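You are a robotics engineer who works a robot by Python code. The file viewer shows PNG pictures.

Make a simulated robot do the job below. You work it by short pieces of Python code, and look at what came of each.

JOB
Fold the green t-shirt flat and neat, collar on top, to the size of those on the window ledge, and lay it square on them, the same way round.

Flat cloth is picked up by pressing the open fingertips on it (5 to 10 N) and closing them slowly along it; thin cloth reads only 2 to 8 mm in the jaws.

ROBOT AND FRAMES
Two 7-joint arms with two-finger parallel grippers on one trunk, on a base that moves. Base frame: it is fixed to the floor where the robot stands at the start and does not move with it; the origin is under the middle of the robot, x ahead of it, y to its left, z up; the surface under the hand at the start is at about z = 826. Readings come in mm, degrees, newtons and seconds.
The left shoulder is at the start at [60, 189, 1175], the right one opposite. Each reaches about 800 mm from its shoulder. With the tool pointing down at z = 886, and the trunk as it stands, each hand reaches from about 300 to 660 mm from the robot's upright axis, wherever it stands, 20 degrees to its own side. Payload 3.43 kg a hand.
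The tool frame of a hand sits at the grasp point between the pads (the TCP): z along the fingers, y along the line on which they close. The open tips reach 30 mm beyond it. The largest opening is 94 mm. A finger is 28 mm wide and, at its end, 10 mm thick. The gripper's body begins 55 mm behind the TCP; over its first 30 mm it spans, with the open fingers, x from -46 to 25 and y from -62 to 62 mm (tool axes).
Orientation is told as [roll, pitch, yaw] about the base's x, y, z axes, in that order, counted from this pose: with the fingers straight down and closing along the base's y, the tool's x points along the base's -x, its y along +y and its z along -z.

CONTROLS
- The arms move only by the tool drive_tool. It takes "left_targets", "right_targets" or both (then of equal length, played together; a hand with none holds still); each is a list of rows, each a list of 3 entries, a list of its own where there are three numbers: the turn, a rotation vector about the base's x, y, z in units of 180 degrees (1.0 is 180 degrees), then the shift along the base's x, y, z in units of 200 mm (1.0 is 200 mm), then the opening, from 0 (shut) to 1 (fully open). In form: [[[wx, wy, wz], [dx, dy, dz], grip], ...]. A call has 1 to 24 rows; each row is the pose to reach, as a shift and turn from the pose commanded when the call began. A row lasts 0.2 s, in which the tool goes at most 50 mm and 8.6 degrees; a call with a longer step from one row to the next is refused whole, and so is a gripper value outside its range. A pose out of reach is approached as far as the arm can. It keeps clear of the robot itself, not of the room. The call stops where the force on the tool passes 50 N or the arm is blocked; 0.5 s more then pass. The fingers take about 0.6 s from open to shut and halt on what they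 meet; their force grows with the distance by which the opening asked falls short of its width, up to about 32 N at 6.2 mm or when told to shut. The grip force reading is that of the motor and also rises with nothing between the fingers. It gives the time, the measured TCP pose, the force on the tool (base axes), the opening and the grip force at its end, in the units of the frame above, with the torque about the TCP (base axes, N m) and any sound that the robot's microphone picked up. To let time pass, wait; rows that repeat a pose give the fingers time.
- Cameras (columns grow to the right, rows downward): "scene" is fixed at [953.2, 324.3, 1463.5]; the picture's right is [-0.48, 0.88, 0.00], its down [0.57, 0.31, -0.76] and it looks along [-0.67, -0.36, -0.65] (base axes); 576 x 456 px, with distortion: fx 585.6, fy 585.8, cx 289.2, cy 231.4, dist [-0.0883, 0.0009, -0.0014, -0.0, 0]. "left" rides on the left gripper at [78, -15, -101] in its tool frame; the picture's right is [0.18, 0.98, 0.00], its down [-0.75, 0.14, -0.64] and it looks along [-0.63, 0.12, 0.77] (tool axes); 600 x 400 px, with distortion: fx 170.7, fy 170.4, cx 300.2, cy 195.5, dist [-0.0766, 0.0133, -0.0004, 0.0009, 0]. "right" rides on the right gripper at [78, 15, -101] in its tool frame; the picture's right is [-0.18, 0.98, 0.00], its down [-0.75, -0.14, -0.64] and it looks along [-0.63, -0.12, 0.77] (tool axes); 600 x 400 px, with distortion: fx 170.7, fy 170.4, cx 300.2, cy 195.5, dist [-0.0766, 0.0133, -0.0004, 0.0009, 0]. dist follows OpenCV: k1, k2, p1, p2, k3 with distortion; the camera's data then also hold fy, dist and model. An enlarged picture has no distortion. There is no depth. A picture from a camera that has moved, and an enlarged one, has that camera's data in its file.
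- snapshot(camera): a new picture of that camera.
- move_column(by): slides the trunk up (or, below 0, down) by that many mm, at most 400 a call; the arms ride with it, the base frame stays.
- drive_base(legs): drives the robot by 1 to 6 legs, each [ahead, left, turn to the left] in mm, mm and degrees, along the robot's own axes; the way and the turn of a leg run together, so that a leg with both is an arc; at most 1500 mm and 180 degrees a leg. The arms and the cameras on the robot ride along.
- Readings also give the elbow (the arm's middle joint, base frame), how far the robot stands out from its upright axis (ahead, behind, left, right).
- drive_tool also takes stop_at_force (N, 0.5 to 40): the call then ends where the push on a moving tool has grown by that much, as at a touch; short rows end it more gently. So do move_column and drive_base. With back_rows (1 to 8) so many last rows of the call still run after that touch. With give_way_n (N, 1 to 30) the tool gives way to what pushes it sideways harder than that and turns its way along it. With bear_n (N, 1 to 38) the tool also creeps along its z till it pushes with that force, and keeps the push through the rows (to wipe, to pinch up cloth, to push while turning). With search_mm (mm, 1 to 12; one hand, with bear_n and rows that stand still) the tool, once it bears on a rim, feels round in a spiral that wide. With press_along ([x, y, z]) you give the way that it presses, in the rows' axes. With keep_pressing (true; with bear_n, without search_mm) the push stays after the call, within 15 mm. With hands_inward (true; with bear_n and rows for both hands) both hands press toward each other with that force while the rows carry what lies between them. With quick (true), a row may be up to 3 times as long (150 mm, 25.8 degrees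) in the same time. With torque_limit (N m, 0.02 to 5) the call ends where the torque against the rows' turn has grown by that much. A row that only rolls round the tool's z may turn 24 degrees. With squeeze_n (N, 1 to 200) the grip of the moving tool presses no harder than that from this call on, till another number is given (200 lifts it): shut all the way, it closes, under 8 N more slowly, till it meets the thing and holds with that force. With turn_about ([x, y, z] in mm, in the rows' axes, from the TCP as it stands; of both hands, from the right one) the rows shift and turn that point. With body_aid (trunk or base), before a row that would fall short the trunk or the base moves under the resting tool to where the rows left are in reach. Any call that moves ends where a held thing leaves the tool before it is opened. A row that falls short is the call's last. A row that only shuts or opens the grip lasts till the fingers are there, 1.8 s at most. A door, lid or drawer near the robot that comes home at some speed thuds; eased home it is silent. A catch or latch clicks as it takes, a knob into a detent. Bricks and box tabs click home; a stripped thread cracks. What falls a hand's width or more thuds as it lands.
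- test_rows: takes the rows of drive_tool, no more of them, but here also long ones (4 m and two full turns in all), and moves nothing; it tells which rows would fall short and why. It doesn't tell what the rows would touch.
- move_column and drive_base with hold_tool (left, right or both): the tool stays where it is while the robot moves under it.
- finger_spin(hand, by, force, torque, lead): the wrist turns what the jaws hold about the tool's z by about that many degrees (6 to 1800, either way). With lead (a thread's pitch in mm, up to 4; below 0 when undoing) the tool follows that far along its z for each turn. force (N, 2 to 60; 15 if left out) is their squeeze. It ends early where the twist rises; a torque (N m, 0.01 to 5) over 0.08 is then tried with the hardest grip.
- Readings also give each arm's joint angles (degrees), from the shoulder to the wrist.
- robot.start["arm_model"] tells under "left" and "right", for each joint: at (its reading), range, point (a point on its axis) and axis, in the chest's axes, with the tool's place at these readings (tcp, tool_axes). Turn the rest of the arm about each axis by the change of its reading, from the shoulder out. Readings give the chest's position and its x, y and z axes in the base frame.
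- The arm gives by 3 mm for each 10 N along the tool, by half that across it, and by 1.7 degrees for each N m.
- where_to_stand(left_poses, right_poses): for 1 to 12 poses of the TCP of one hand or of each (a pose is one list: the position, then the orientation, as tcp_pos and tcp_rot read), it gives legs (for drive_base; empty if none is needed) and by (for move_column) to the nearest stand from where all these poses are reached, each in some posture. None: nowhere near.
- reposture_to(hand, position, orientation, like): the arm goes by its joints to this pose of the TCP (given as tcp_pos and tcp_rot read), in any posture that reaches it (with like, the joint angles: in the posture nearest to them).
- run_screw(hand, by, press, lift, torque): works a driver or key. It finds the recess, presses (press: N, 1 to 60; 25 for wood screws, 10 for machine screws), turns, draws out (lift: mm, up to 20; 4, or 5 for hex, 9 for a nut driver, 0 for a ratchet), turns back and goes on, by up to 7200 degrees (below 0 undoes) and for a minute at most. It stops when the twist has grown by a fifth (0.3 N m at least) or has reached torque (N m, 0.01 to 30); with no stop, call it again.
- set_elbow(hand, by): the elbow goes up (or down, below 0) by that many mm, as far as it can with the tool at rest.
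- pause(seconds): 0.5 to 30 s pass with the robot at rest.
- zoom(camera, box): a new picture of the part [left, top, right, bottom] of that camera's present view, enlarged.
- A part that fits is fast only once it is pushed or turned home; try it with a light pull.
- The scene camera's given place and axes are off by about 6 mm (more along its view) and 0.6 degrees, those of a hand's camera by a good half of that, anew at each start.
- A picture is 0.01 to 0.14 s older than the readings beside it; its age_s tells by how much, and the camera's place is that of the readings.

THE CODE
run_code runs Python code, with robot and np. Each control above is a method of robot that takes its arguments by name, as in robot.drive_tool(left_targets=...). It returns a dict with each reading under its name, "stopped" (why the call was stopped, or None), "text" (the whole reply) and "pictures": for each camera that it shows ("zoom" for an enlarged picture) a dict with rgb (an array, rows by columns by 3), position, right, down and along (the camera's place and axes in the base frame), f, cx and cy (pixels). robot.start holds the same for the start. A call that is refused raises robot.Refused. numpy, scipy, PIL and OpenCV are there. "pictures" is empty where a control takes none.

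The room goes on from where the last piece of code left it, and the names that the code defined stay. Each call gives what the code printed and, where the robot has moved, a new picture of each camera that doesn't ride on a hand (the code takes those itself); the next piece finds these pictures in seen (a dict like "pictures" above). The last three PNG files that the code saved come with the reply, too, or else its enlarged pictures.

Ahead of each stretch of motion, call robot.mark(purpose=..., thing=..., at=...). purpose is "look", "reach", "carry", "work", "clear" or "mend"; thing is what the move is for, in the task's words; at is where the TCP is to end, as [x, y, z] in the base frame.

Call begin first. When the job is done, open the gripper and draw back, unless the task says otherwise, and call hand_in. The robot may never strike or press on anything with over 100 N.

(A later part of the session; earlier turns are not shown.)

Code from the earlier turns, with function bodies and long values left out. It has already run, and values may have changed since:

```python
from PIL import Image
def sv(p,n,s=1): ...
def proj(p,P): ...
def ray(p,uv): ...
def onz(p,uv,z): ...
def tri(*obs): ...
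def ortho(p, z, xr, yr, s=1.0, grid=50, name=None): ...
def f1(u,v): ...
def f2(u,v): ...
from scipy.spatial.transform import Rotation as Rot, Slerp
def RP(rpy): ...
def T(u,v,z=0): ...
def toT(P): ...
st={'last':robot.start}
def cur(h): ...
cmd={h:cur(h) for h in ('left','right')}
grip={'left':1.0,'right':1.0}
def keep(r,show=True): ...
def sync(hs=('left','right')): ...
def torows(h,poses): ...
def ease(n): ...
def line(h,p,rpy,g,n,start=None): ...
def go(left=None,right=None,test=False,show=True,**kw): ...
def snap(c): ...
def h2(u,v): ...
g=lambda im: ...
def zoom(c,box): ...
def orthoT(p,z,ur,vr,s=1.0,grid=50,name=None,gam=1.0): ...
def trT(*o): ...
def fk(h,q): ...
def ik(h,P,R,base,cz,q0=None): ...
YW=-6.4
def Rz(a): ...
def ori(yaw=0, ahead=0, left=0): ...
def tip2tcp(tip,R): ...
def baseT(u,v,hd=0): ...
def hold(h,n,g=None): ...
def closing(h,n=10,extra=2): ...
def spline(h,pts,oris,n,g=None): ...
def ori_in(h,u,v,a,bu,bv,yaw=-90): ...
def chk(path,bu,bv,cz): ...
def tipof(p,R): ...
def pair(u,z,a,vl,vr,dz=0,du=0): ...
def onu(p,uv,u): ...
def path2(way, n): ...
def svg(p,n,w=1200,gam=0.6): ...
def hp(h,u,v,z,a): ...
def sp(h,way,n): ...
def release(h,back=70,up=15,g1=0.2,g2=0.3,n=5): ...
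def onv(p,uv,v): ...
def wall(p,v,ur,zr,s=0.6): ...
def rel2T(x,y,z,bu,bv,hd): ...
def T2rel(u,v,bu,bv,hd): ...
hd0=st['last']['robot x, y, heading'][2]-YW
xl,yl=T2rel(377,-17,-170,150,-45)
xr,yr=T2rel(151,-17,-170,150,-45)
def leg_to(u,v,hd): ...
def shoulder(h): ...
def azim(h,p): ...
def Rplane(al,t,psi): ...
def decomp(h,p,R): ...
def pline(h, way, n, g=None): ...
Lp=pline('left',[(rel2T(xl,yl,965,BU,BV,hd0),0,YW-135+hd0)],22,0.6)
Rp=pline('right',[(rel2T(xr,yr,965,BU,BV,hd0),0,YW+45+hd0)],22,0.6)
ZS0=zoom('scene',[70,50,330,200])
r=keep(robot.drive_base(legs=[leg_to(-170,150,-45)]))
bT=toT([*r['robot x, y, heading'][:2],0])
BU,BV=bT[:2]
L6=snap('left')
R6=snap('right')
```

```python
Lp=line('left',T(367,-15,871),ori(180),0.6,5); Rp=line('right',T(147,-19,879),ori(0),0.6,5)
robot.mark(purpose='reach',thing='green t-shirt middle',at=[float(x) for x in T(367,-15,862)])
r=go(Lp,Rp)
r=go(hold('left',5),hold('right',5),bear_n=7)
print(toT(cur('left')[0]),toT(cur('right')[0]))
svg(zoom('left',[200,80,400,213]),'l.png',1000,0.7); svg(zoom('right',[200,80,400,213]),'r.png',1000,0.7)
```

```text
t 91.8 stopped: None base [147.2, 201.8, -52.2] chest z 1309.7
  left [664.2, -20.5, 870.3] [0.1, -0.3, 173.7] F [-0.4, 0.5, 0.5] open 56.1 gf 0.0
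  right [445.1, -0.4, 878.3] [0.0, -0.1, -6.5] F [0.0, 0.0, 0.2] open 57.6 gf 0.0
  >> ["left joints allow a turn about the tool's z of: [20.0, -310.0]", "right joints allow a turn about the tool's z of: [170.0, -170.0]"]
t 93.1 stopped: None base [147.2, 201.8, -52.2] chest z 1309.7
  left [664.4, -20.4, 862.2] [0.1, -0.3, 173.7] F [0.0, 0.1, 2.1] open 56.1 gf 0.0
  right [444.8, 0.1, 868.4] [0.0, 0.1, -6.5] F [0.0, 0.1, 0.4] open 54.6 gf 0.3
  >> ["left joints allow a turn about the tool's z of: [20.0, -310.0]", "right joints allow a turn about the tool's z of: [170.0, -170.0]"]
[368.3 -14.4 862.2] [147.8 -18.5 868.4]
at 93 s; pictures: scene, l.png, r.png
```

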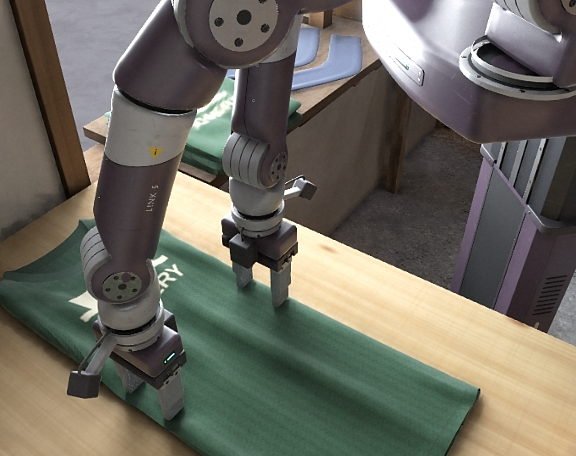

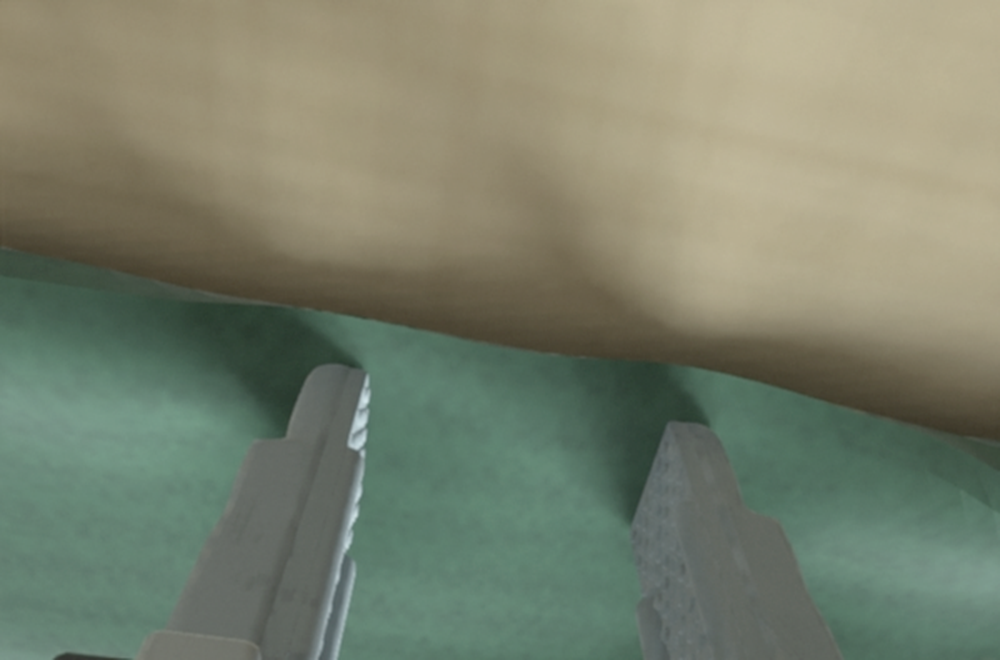

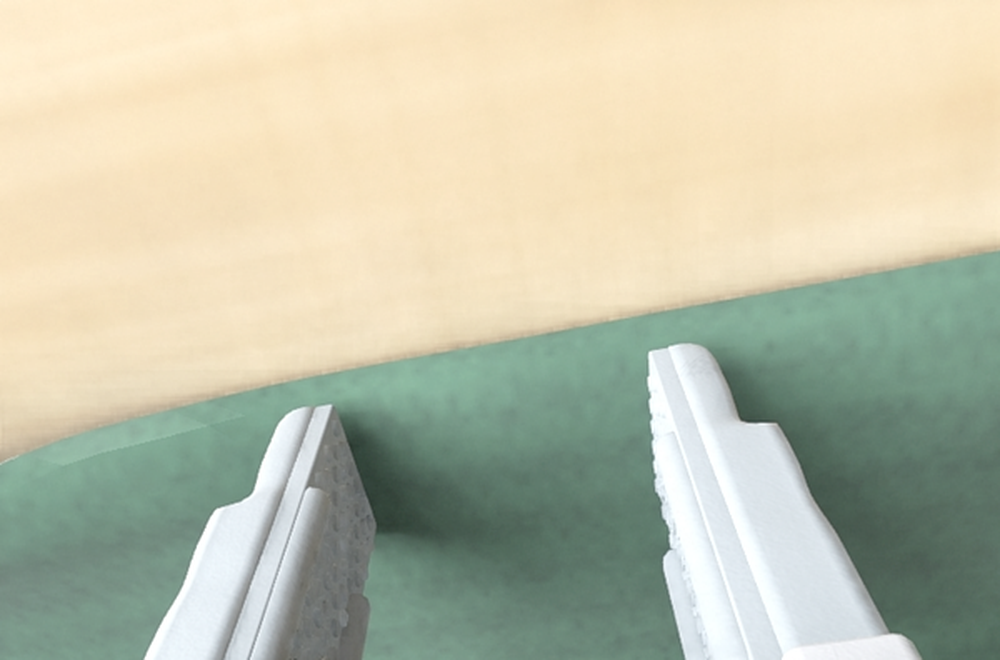

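```python
r=go(hold('left',5),hold('right',5),bear_n=8)
if min(r['left_force'][2],r['right_force'][2])>5.5:
    r=go(closing('left',9,1),closing('right',9,1),bear_n=8)
    print(toT(cur('left')[0]),toT(cur('right')[0]))
    svg(zoom('left',[220,90,380,196]),'l.png',1000,0.7); svg(zoom('right',[220,90,380,196]),'r.png',1000,0.7)
```

```text
t 94.2 stopped: None base [147.2, 201.8, -52.2] chest z 1309.9
  left [664.7, -20.8, 860.4] [0.1, -0.1, 173.7] F [-0.2, 0.7, 6.8] open 56.1 gf 0.2
  right [445.5, -0.1, 865.5] [0.0, 0.0, -6.5] F [-0.7, -0.3, 7.9] open 54.7 gf 0.9
  >> ["left joints allow a turn about the tool's z of: [20.0, -310.0]", "right joints allow a turn about the tool's z of: [170.0, -170.0]"]
t 101.7 stopped: None base [147.2, 201.8, -52.2] chest z 1309.8
  left [664.3, -21.1, 860.4] [0.0, 0.3, 173.4] F [0.4, -0.7, 7.3] open 8.7 gf 13.3
  right [445.7, -0.6, 865.4] [0.3, -0.2, -6.5] F [-0.2, 1.5, 10.1] open 7.5 gf 12.9
  >> ["left joints allow a turn about the tool's z of: [20.0, -310.0]", "right joints allow a turn about the tool's z of: [170.0, -170.0]"]
[368.3 -15.1 860.4] [148.8 -19.1 865.4]
at 102 s; pictures: scene, l.png, r.png
```

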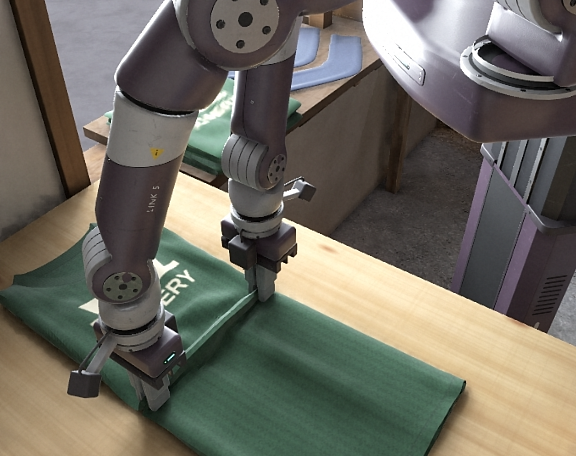

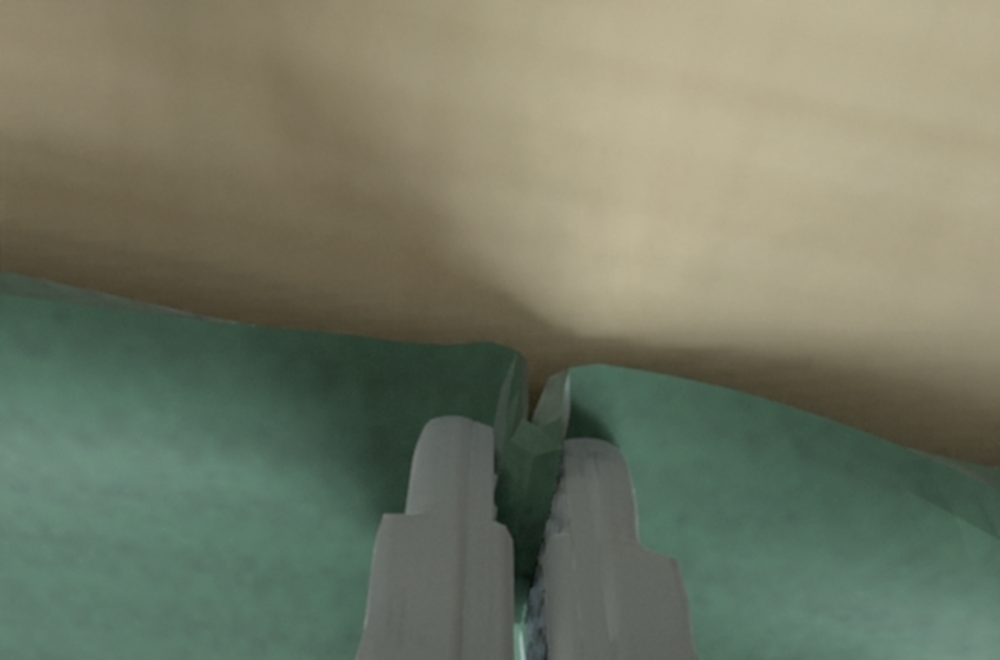

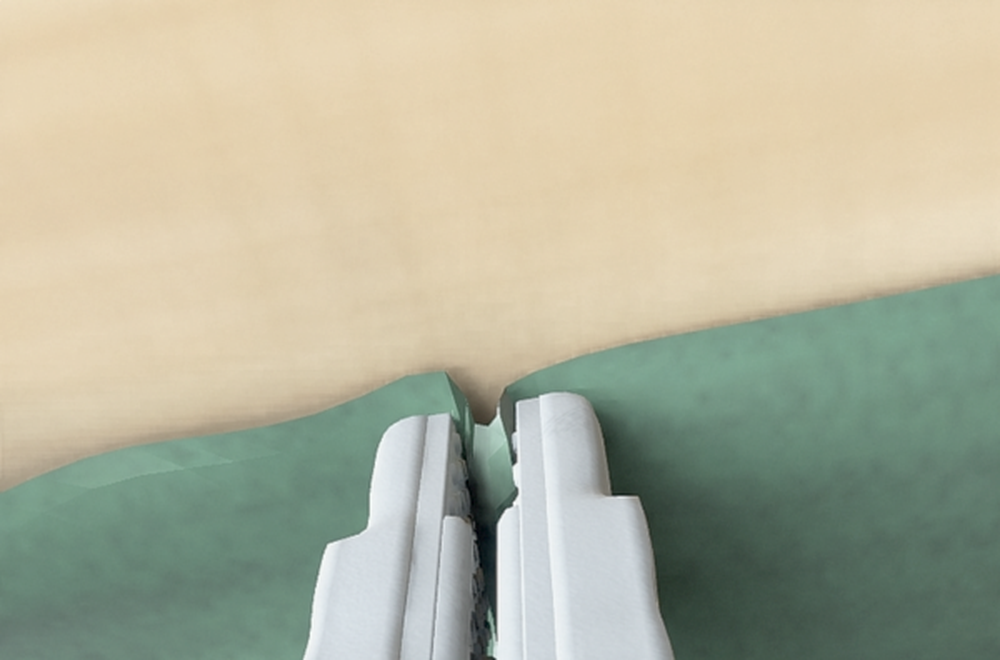

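```python
Lp=line('left',T(375,-16,1030),ori(180),0,8); Rp=line('right',T(143,-19,1036),ori(0),0,8)
robot.mark(purpose='work',thing='green t-shirt half fold',at=[float(x) for x in Lp[-1][0]])
r=go(Lp,Rp)
svg(snap('left'),'l.png',1200,0.7); svg(snap('right'),'r.png',1200,0.7)
```

```text
t 103.7 stopped: None base [147.2, 201.8, -52.2] chest z 1309.7
  left [670.0, -21.9, 1027.1] [-0.1, -0.6, 174.0] F [-1.4, 0.4, -0.2] open 8.3 gf 13.1
  right [438.8, -0.0, 1033.3] [-0.1, 0.3, -6.1] F [1.1, 0.1, -0.7] open 7.5 gf 12.8
  >> ["left joints allow a turn about the tool's z of: [20.0, -310.0]", "right joints allow a turn about the tool's z of: [170.0, -170.0]"]
at 104 s; pictures: scene, l.png, r.png
```

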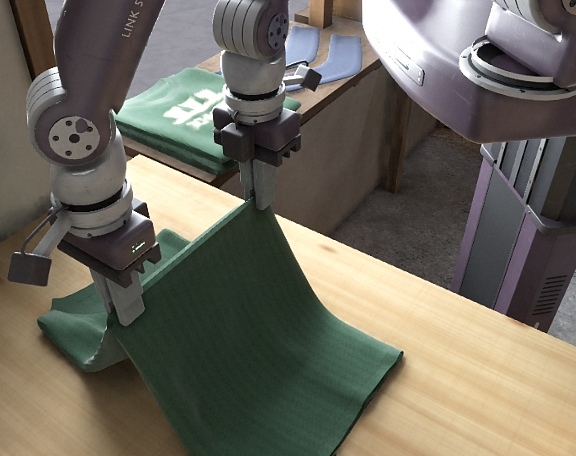

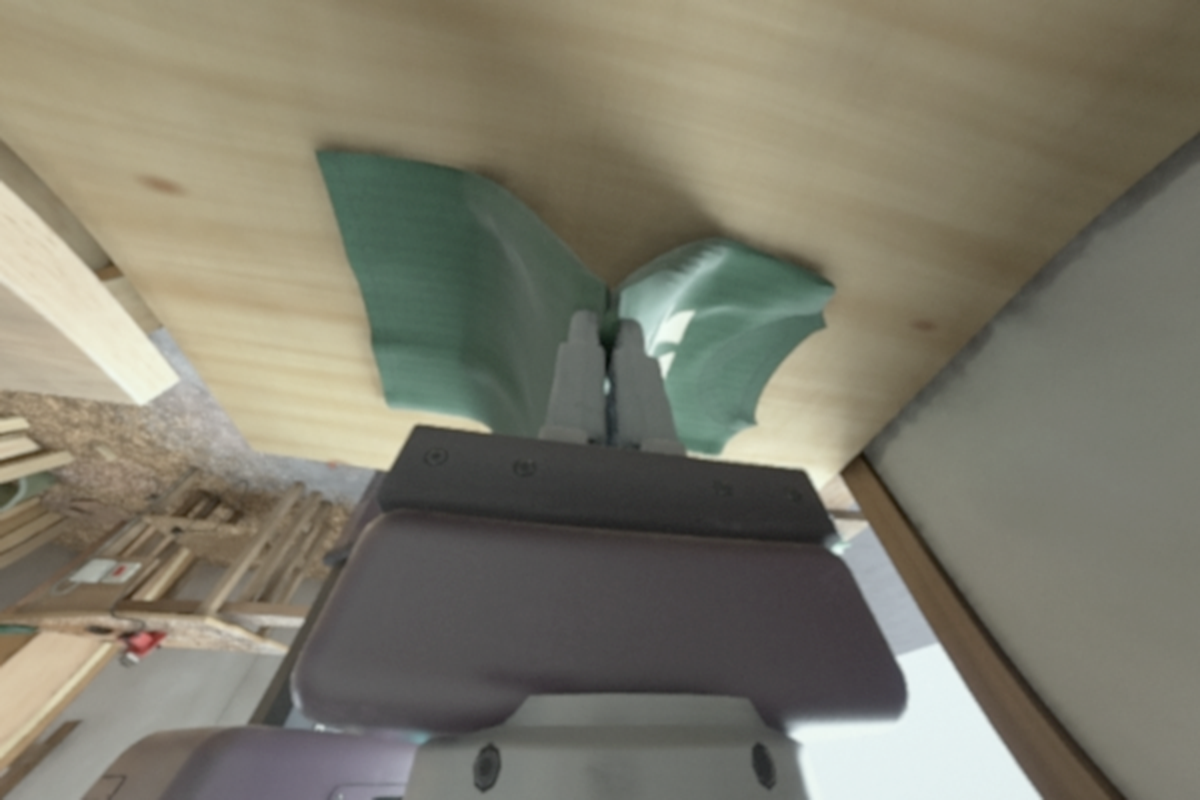

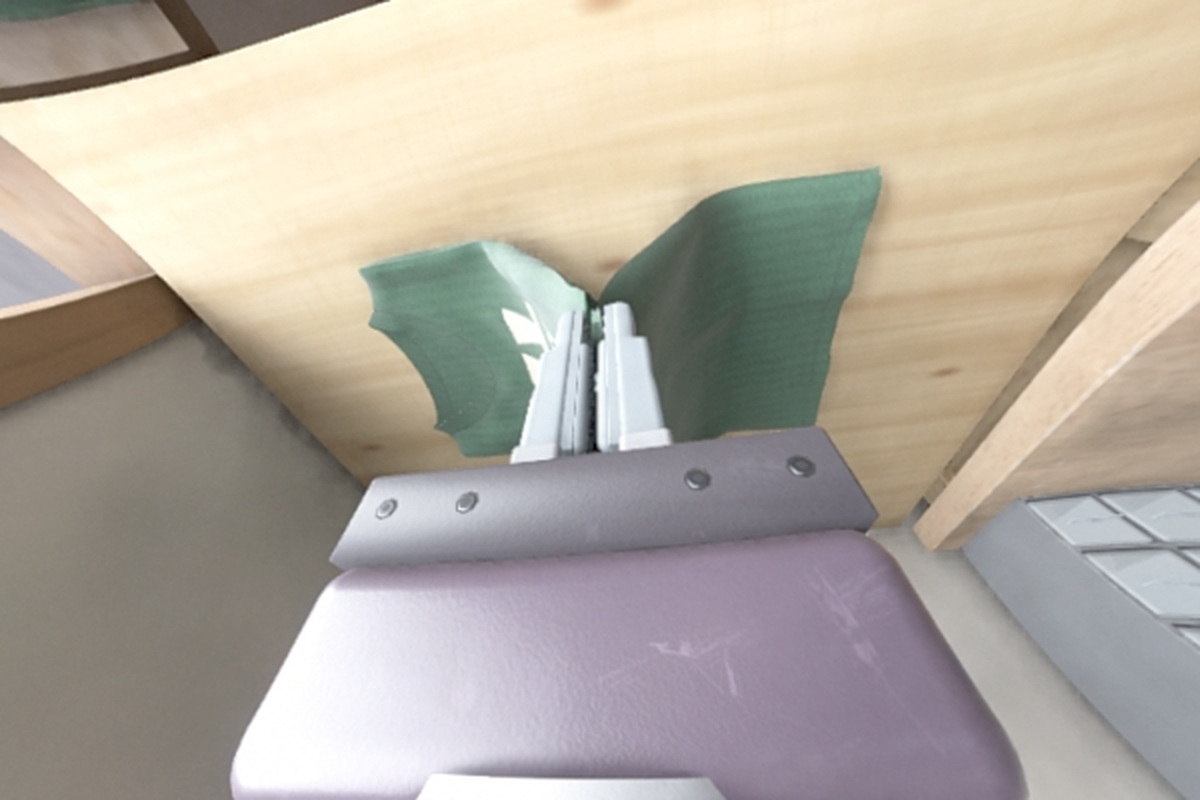

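```python
from scipy.interpolate import PchipInterpolator
def packet(way,n):
    # way rows: centre u, v of the tips, tip z, packet yaw (table frame), tilt, half spread
    X=np.array(way,float); seg=np.sqrt((np.diff(X[:,:3],axis=0)**2).sum(1)+(3*np.diff(X[:,3]))**2+(2*np.diff(X[:,4]))**2)+1e-3
    d=np.r_[0,np.cumsum(seg)]; d/=d[-1]; f=PchipInterpolator(d,X); Ls=[];Rs=[]
    for t in ease(n):
        u,v,z,ph,tl,hs=f(min(t,1)); c,s=np.cos(np.radians(ph)),np.sin(np.radians(ph))
        for h,sg,y0,dz,out in (('left',1,180,0,Ls),('right',-1,0,5,Rs)):
            tip=T(u+sg*hs*c,v+sg*hs*s,z+dz); R=Rplane(azim(h,tip),tl,YW+y0+ph); out.append((tip2tcp(tip,R),R,0.0))
    return Ls,Rs
hd=st['last']['robot x, y, heading'][2]-YW
c=toT(rel2T(470,0,0,BU,BV,hd)); ph=hd+90
Lp,Rp=packet([(259,-17.5,1000,0.7,0,116),(259,-20,1160,0.7,0,116),(235,-70,1230,14,10,116),(c[0],c[1],1255,ph,18,116)],20)
r=go(Lp,Rp,test=True); print(c,ph)
if 'every row' in r['text']:
    robot.mark(purpose='carry',thing='folded green t-shirt',at=[float(x) for x in Lp[-1][0]])
    r=go(Lp,Rp); print(r['left_joint angles'],r['right_joint angles'])
    L7=snap('left');R7=snap('right')
    svg(L7,'l.png',1200,0.7); svg(R7,'r.png',1200,0.7); svg(snap('scene'),'s.png',1152,0.7)
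```

```text
every row is in reach
[ 157.1 -188.2    0. ] 44.199999999999996
t 109.3 stopped: None base [147.2, 201.8, -52.2] chest z 1309.8
  left [521.7, -90.6, 1280.7] [17.5, -3.7, -142.6] F [-0.1, 0.4, 0.0] open 7.8 gf 11.4
  right [335.3, -234.6, 1285.3] [-18.0, -2.9, 38.2] F [0.2, 0.4, -0.4] open 7.0 gf 11.2
  >> ["left joints allow a turn about the tool's z of: [90.0, -250.0]", "right joints allow a turn about the tool's z of: [250.0, -90.0]"]
[-10.1, 5.1, 14.5, 106.1, 1.0, 36.4, -80.5] [-10.1, 5.2, 12.6, 107.5, -0.6, 36.4, -79.3]
at 110 s; pictures: scene, l.png, r.png, s.png
```

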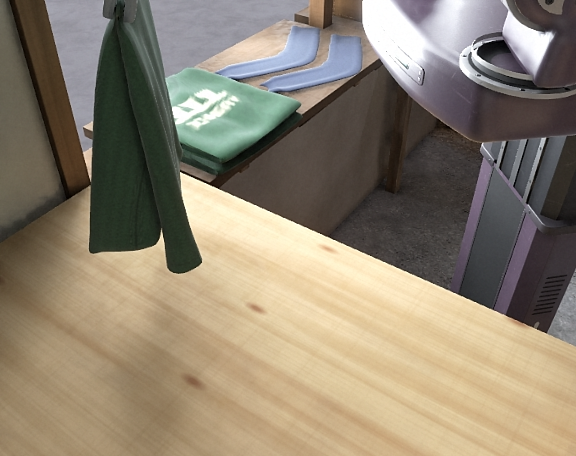

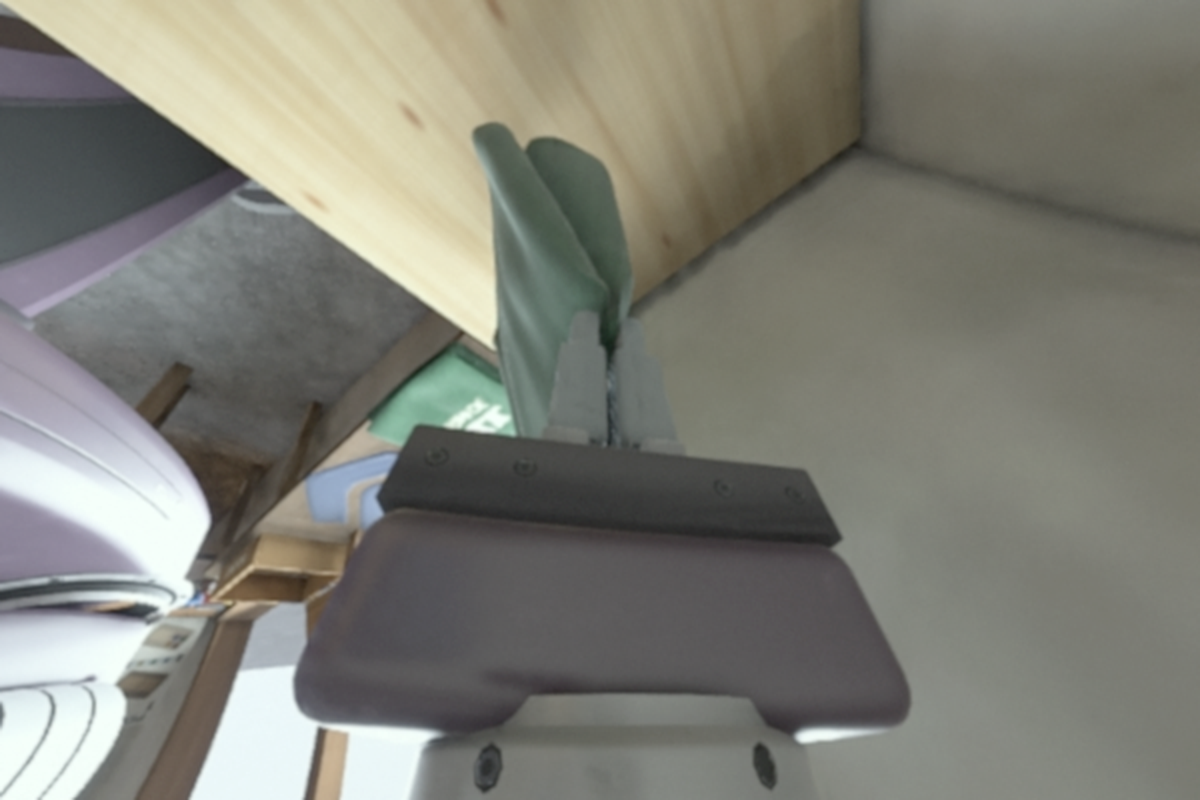

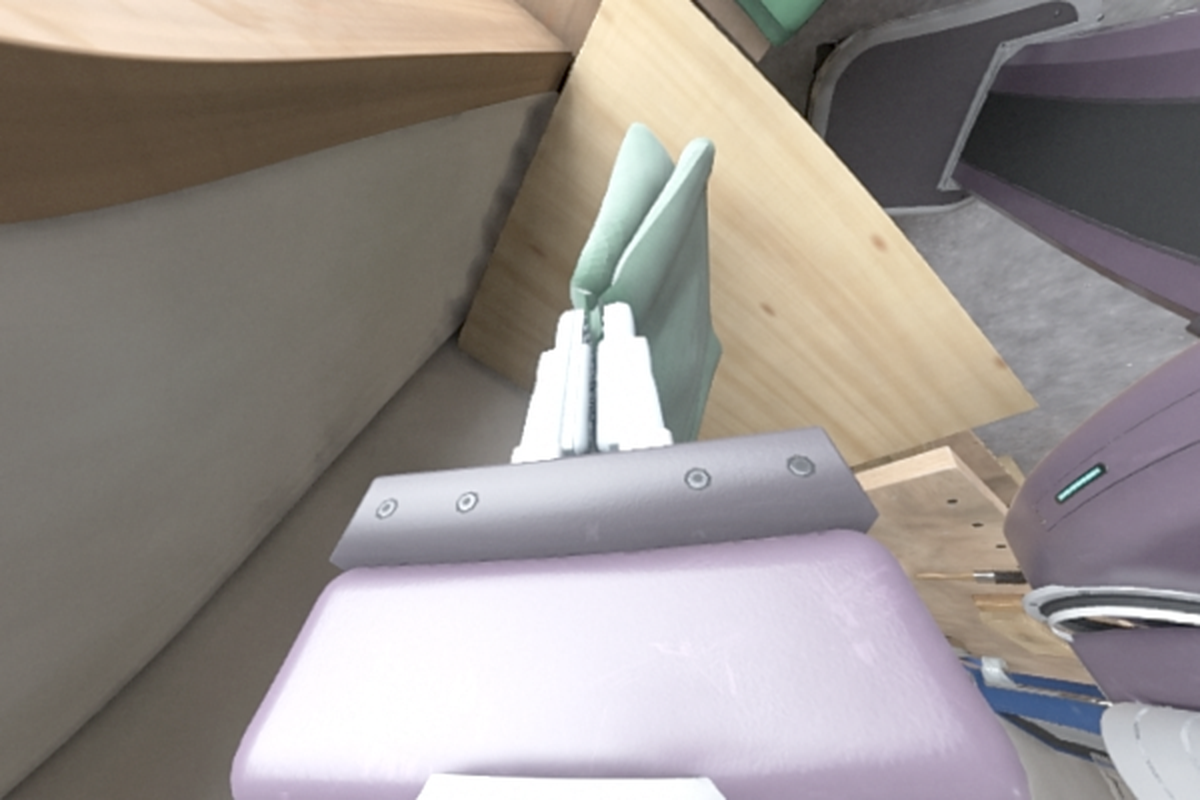

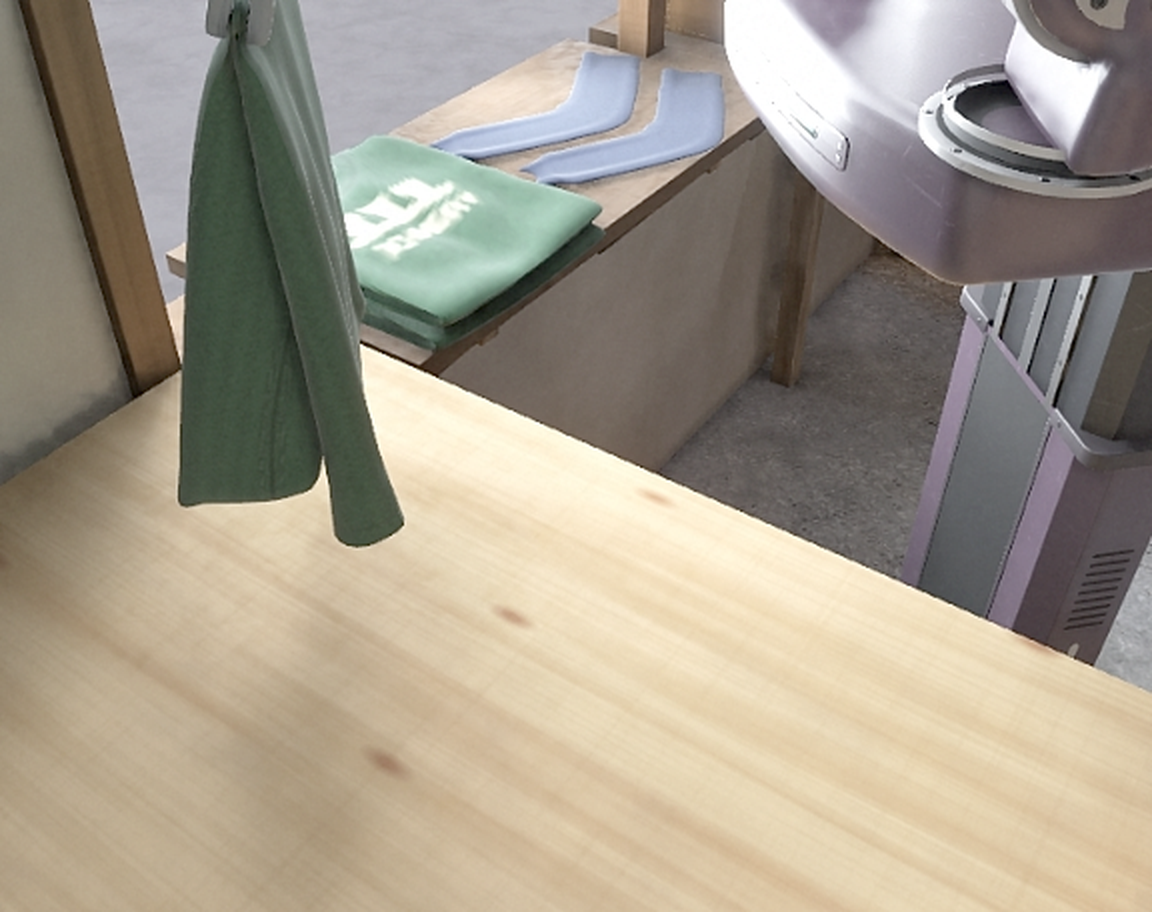

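```python
leg=leg_to(-198,55,-90); print(leg)
robot.mark(purpose='carry',thing='folded green t-shirt',at=[float(x) for x in T(-82,-410,1280)])
r=keep(robot.drive_base(legs=[leg])); sync()
bT=toT([*r['robot x, y, heading'][:2],0]); BU,BV=bT[:2]; hd=r['robot x, y, heading'][2]-YW; print(bT,hd)
print(toT(tipof(*cur('left'))),toT(tipof(*cur('right'))))
L7=snap('left');R7=snap('right')
Image.fromarray(np.hstack([orthoT(p,852,(-450,50),(-700,-180),1.15,50,None,0.8) for p in (L7,R7)])).save('a.png')
svg(R7,'r.png',1200,0.7); svg(zoom('scene',[40,0,340,220]),'s.png',1152,0.7)
```

```text
[78.40294994390203, -62.331323399678965, -44.199999999999996]
t 112.9 stopped: None base [110.5, 109.0, -95.9] chest z 1309.6
  left [178.6, -358.3, 1280.6] [17.5, -3.7, 173.8] F [-0.2, 0.6, 0.2] open 7.8 gf 10.6
  right [-55.9, -333.3, 1284.8] [-18.0, -2.9, -5.4] F [0.1, 0.3, -0.8] open 7.0 gf 10.7
[-196.6   52.4    0. ] -89.5
[ -78.6 -413.4 1252. ] [-311.  -414.9 1256.3]
at 114 s; pictures: scene, a.png, r.png, s.png
```

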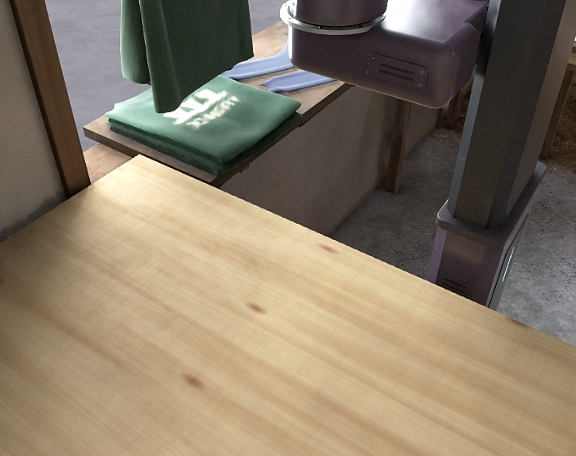

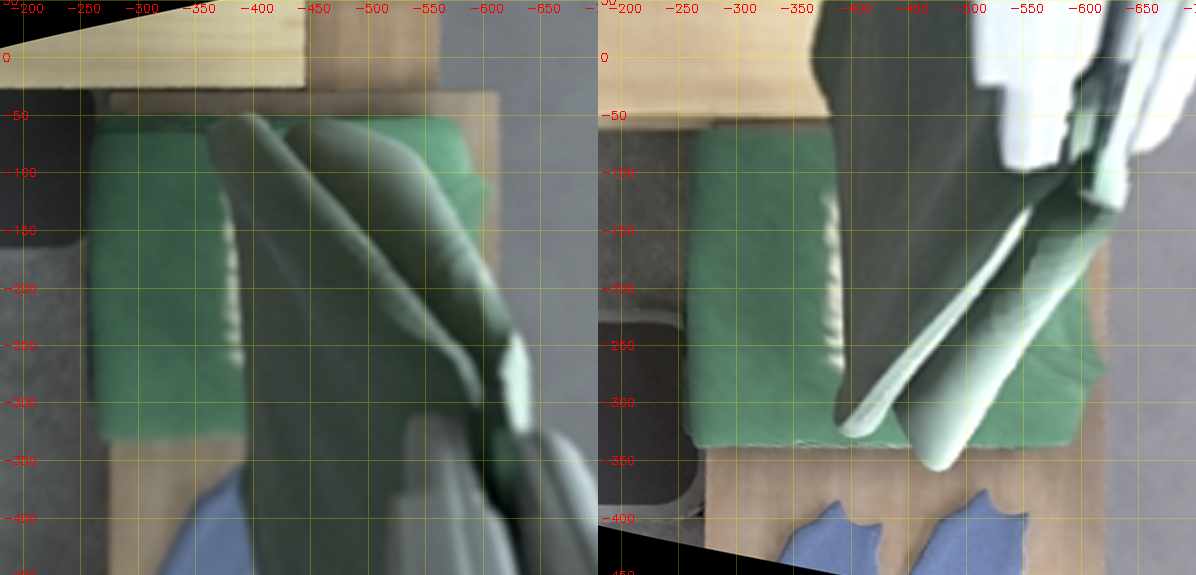

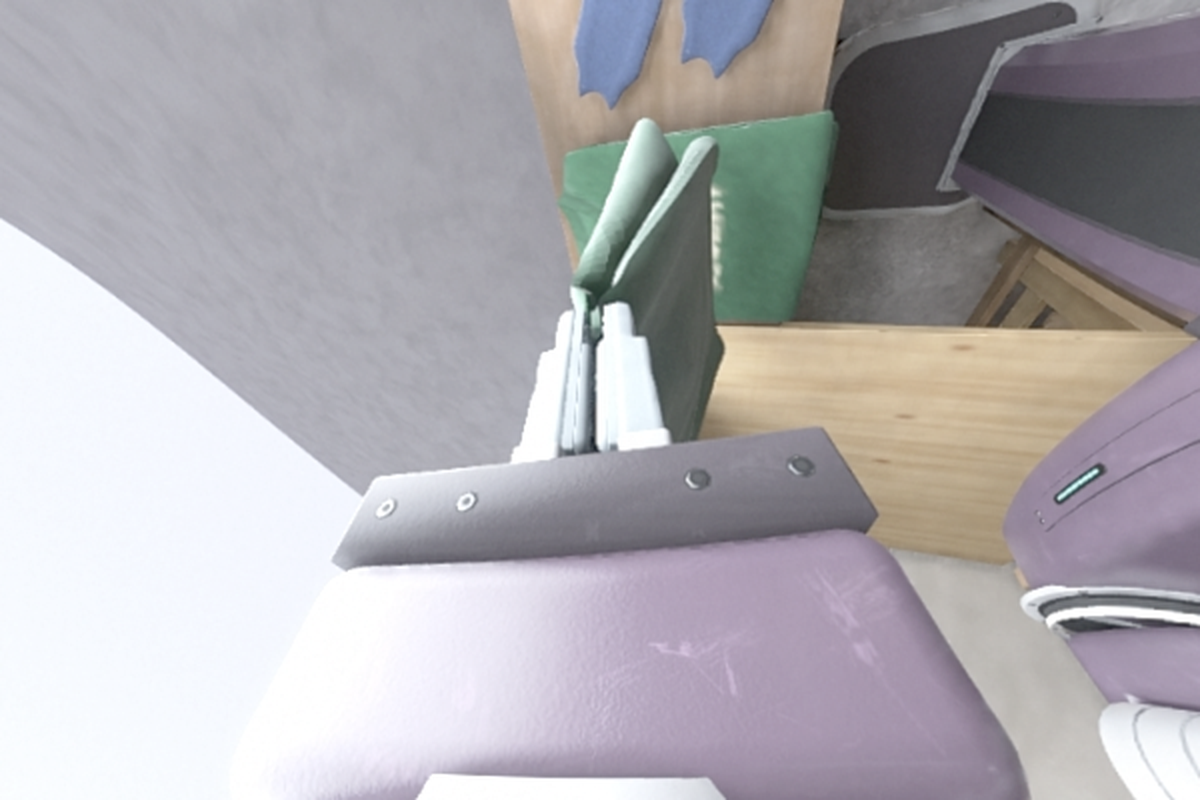

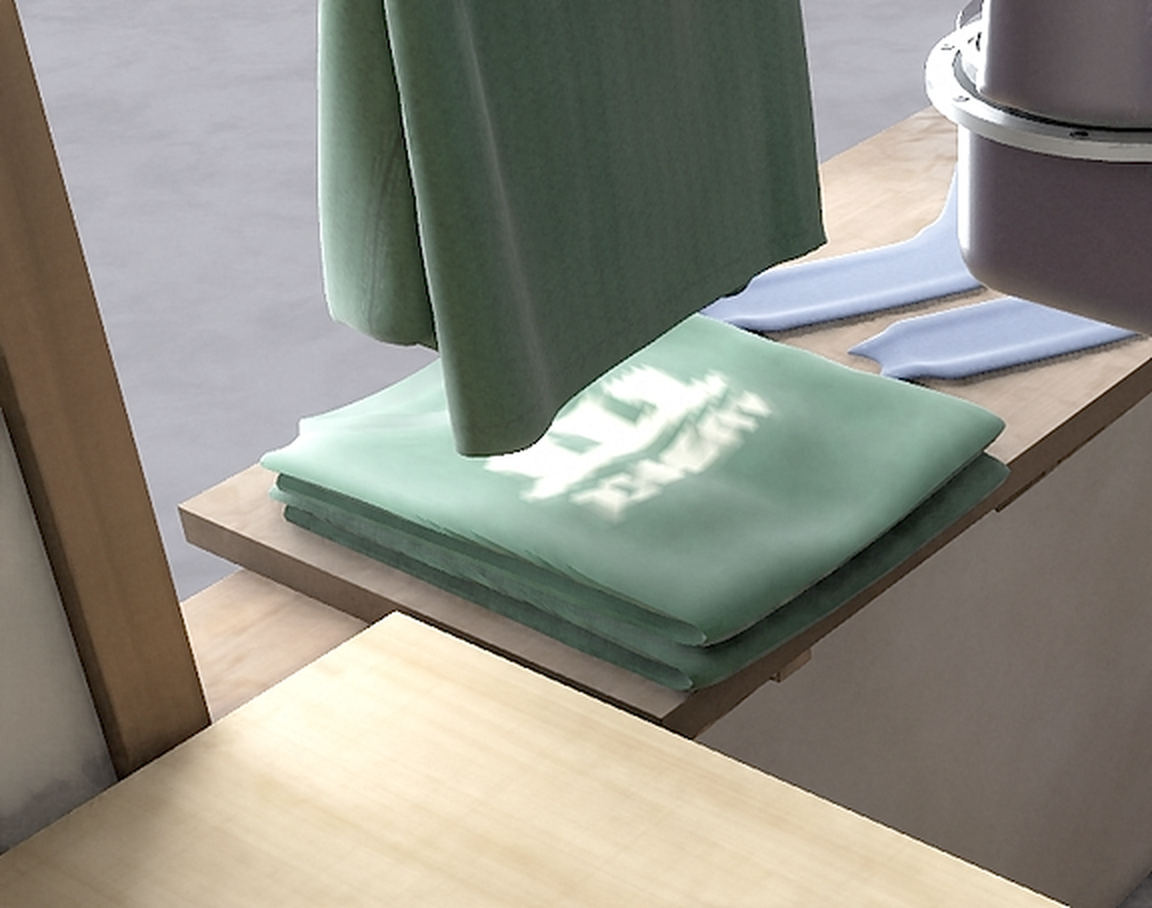

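```python
A=[(-195,-414,1252,0.4,18,116),(-195,-590,1243,0,28,116),(-195,-655,1200,0,32,116),(-195,-648,1170,0,32,116)]
Lp,Rp=packet(A,14)
L2p,R2p=packet([A[-1],(-195,-595,1138,0,31,116),(-195,-460,1020,0,30,116)],10)
r=go(Lp+L2p,Rp+R2p,test=True)
if 'every row' in r['text']:
    robot.mark(purpose='carry',thing='folded green t-shirt',at=[float(x) for x in T(-79,-275,900)])
    r=go(Lp+L2p,Rp+R2p); print(r['left_joint angles'],r['right_joint angles'])
    L7=snap('left');R7=snap('right')
    svg(L7,'l.png',1200,0.8);svg(R7,'r.png',1200,0.8); svg(zoom('scene',[40,0,340,220]),'s.png',1152,0.8)
```

```text
every row is in reach
t 120.6 stopped: None base [110.5, 109.0, -95.9] chest z 1310.0
  left [175.3, -398.7, 1046.2] [29.5, -4.5, 172.5] F [-0.4, 0.8, 0.4] open 7.7 gf 10.5
  right [-60.3, -371.5, 1051.1] [-29.6, -4.7, -5.2] F [0.5, 0.3, 0.1] open 6.8 gf 10.5
  >> ["left joints allow a turn about the tool's z of: [90.0, -250.0]", "right joints allow a turn about the tool's z of: [250.0, -90.0]"]
[-9.3, 29.8, 37.2, 98.3, -0.3, -15.2, -80.9] [-9.0, 33.0, 29.4, 104.9, 0.3, -17.4, -80.7]
at 121 s; pictures: scene, l.png, r.png, s.png
```

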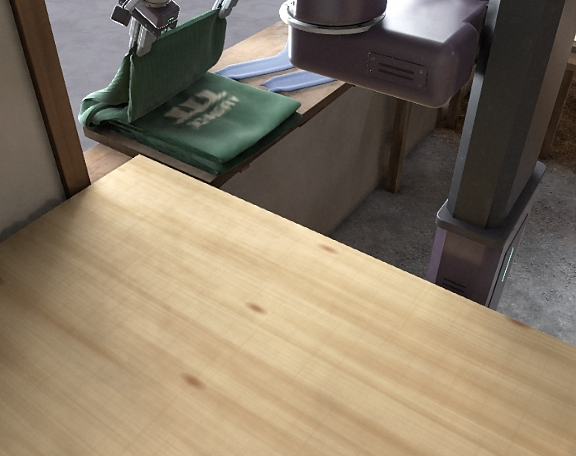

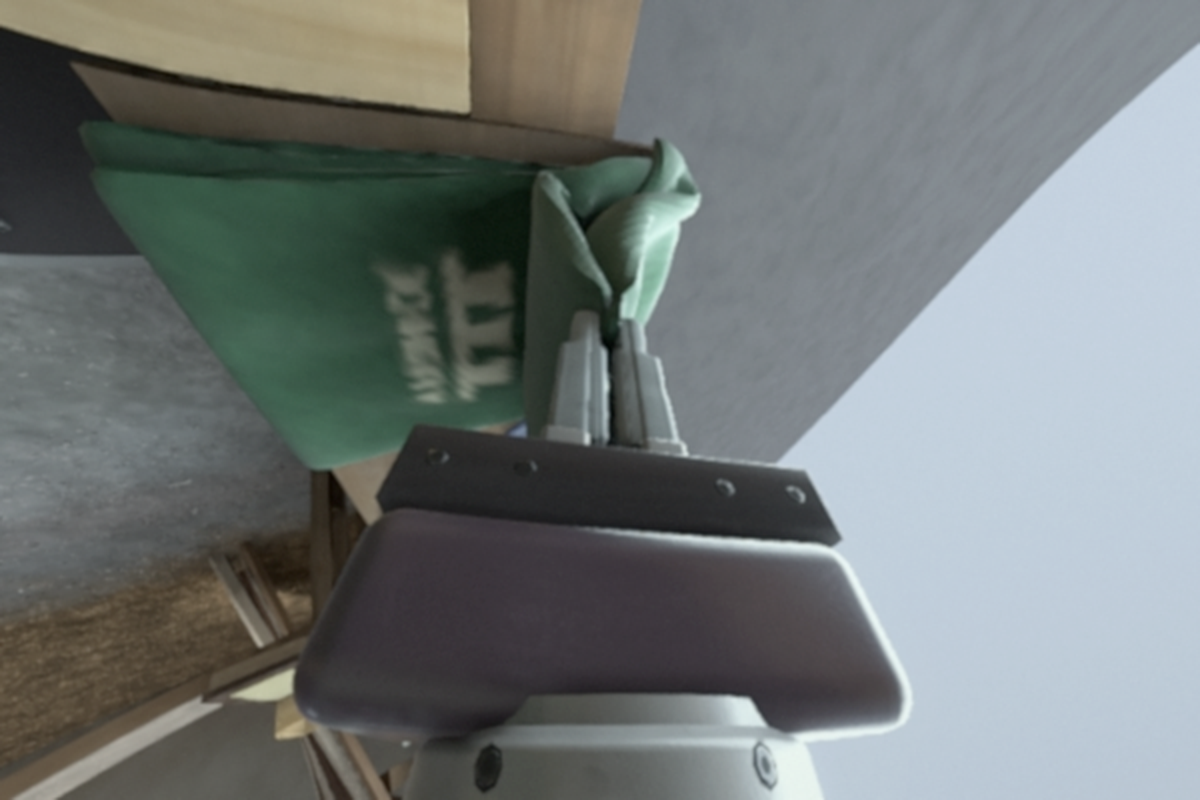

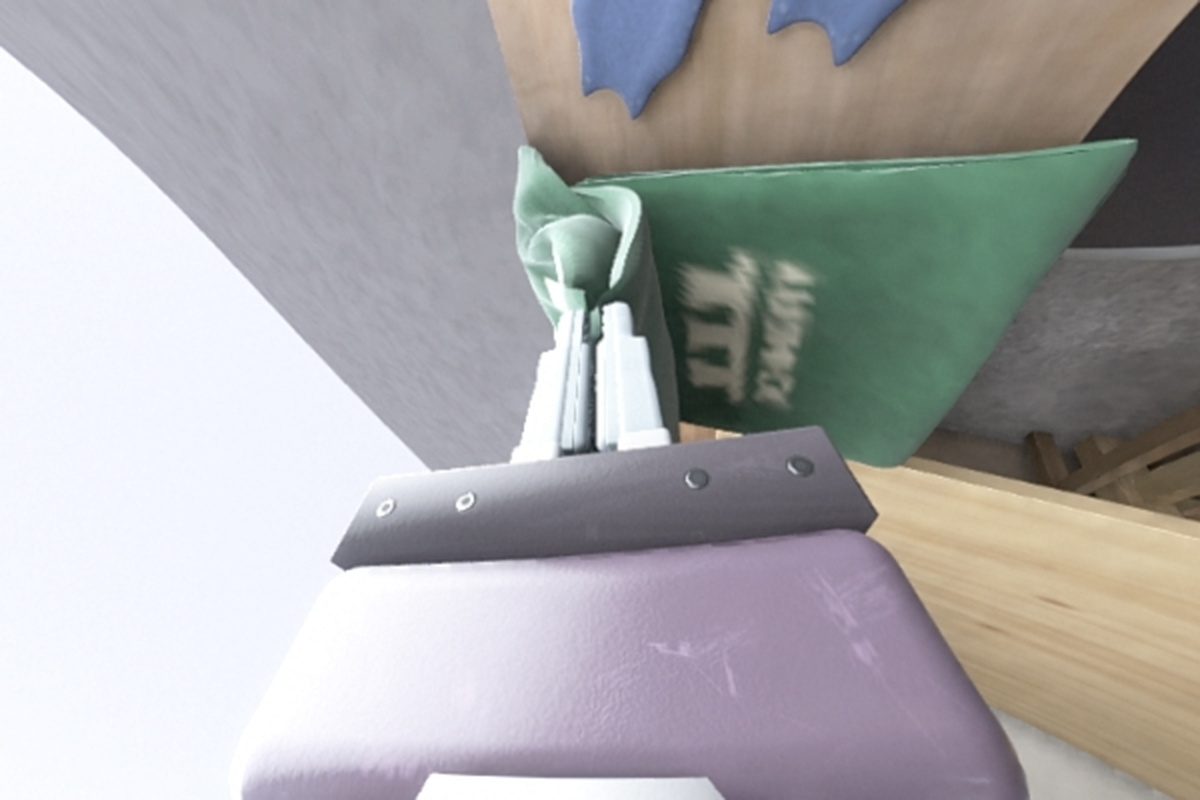

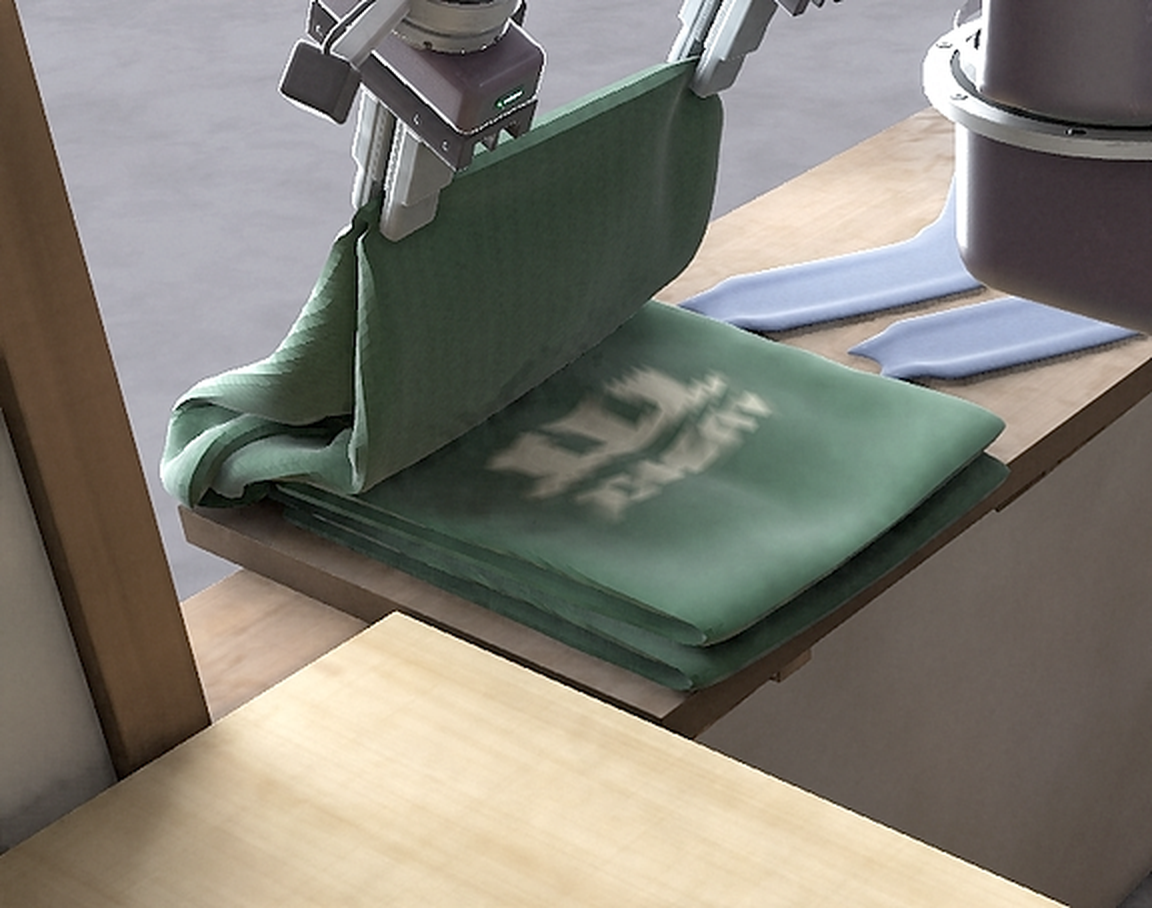

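```python
Lp,Rp=packet([(-195,-460,1020,0,30,116),(-195,-345,922,0,34,116),(-195,-290,888,0,40,116)],11)
r=go(Lp,Rp,test=True)
if 'every row' in r['text']:
    r=go(Lp,Rp); print(toT(tipof(*cur('left'))),toT(tipof(*cur('right'))))
    L7=snap('left');R7=snap('right')
    Zs=zoom('scene',[60,40,330,200])
    svg(L7,'l.png',1200,0.8);svg(R7,'r.png',1200,0.8); svg(Zs,'s.png',1152,0.8)
```

```text
every row is in reach
t 123.2 stopped: None base [110.5, 109.0, -95.9] chest z 1310.1
  left [197.1, -226.1, 911.3] [39.2, -8.9, 170.1] F [-1.3, 0.3, 0.9] open 7.7 gf 10.2
  right [-43.4, -198.9, 916.8] [-39.1, -9.5, -3.2] F [1.2, -0.6, 0.2] open 7.0 gf 10.8
  >> ["left joints allow a turn about the tool's z of: [90.0, -240.0]", "right joints allow a turn about the tool's z of: [240.0, -90.0]"]
[ -77.9 -289.6  888.3] [-310.3 -289.4  893.8]
at 123 s; pictures: scene, l.png, r.png, s.png
```

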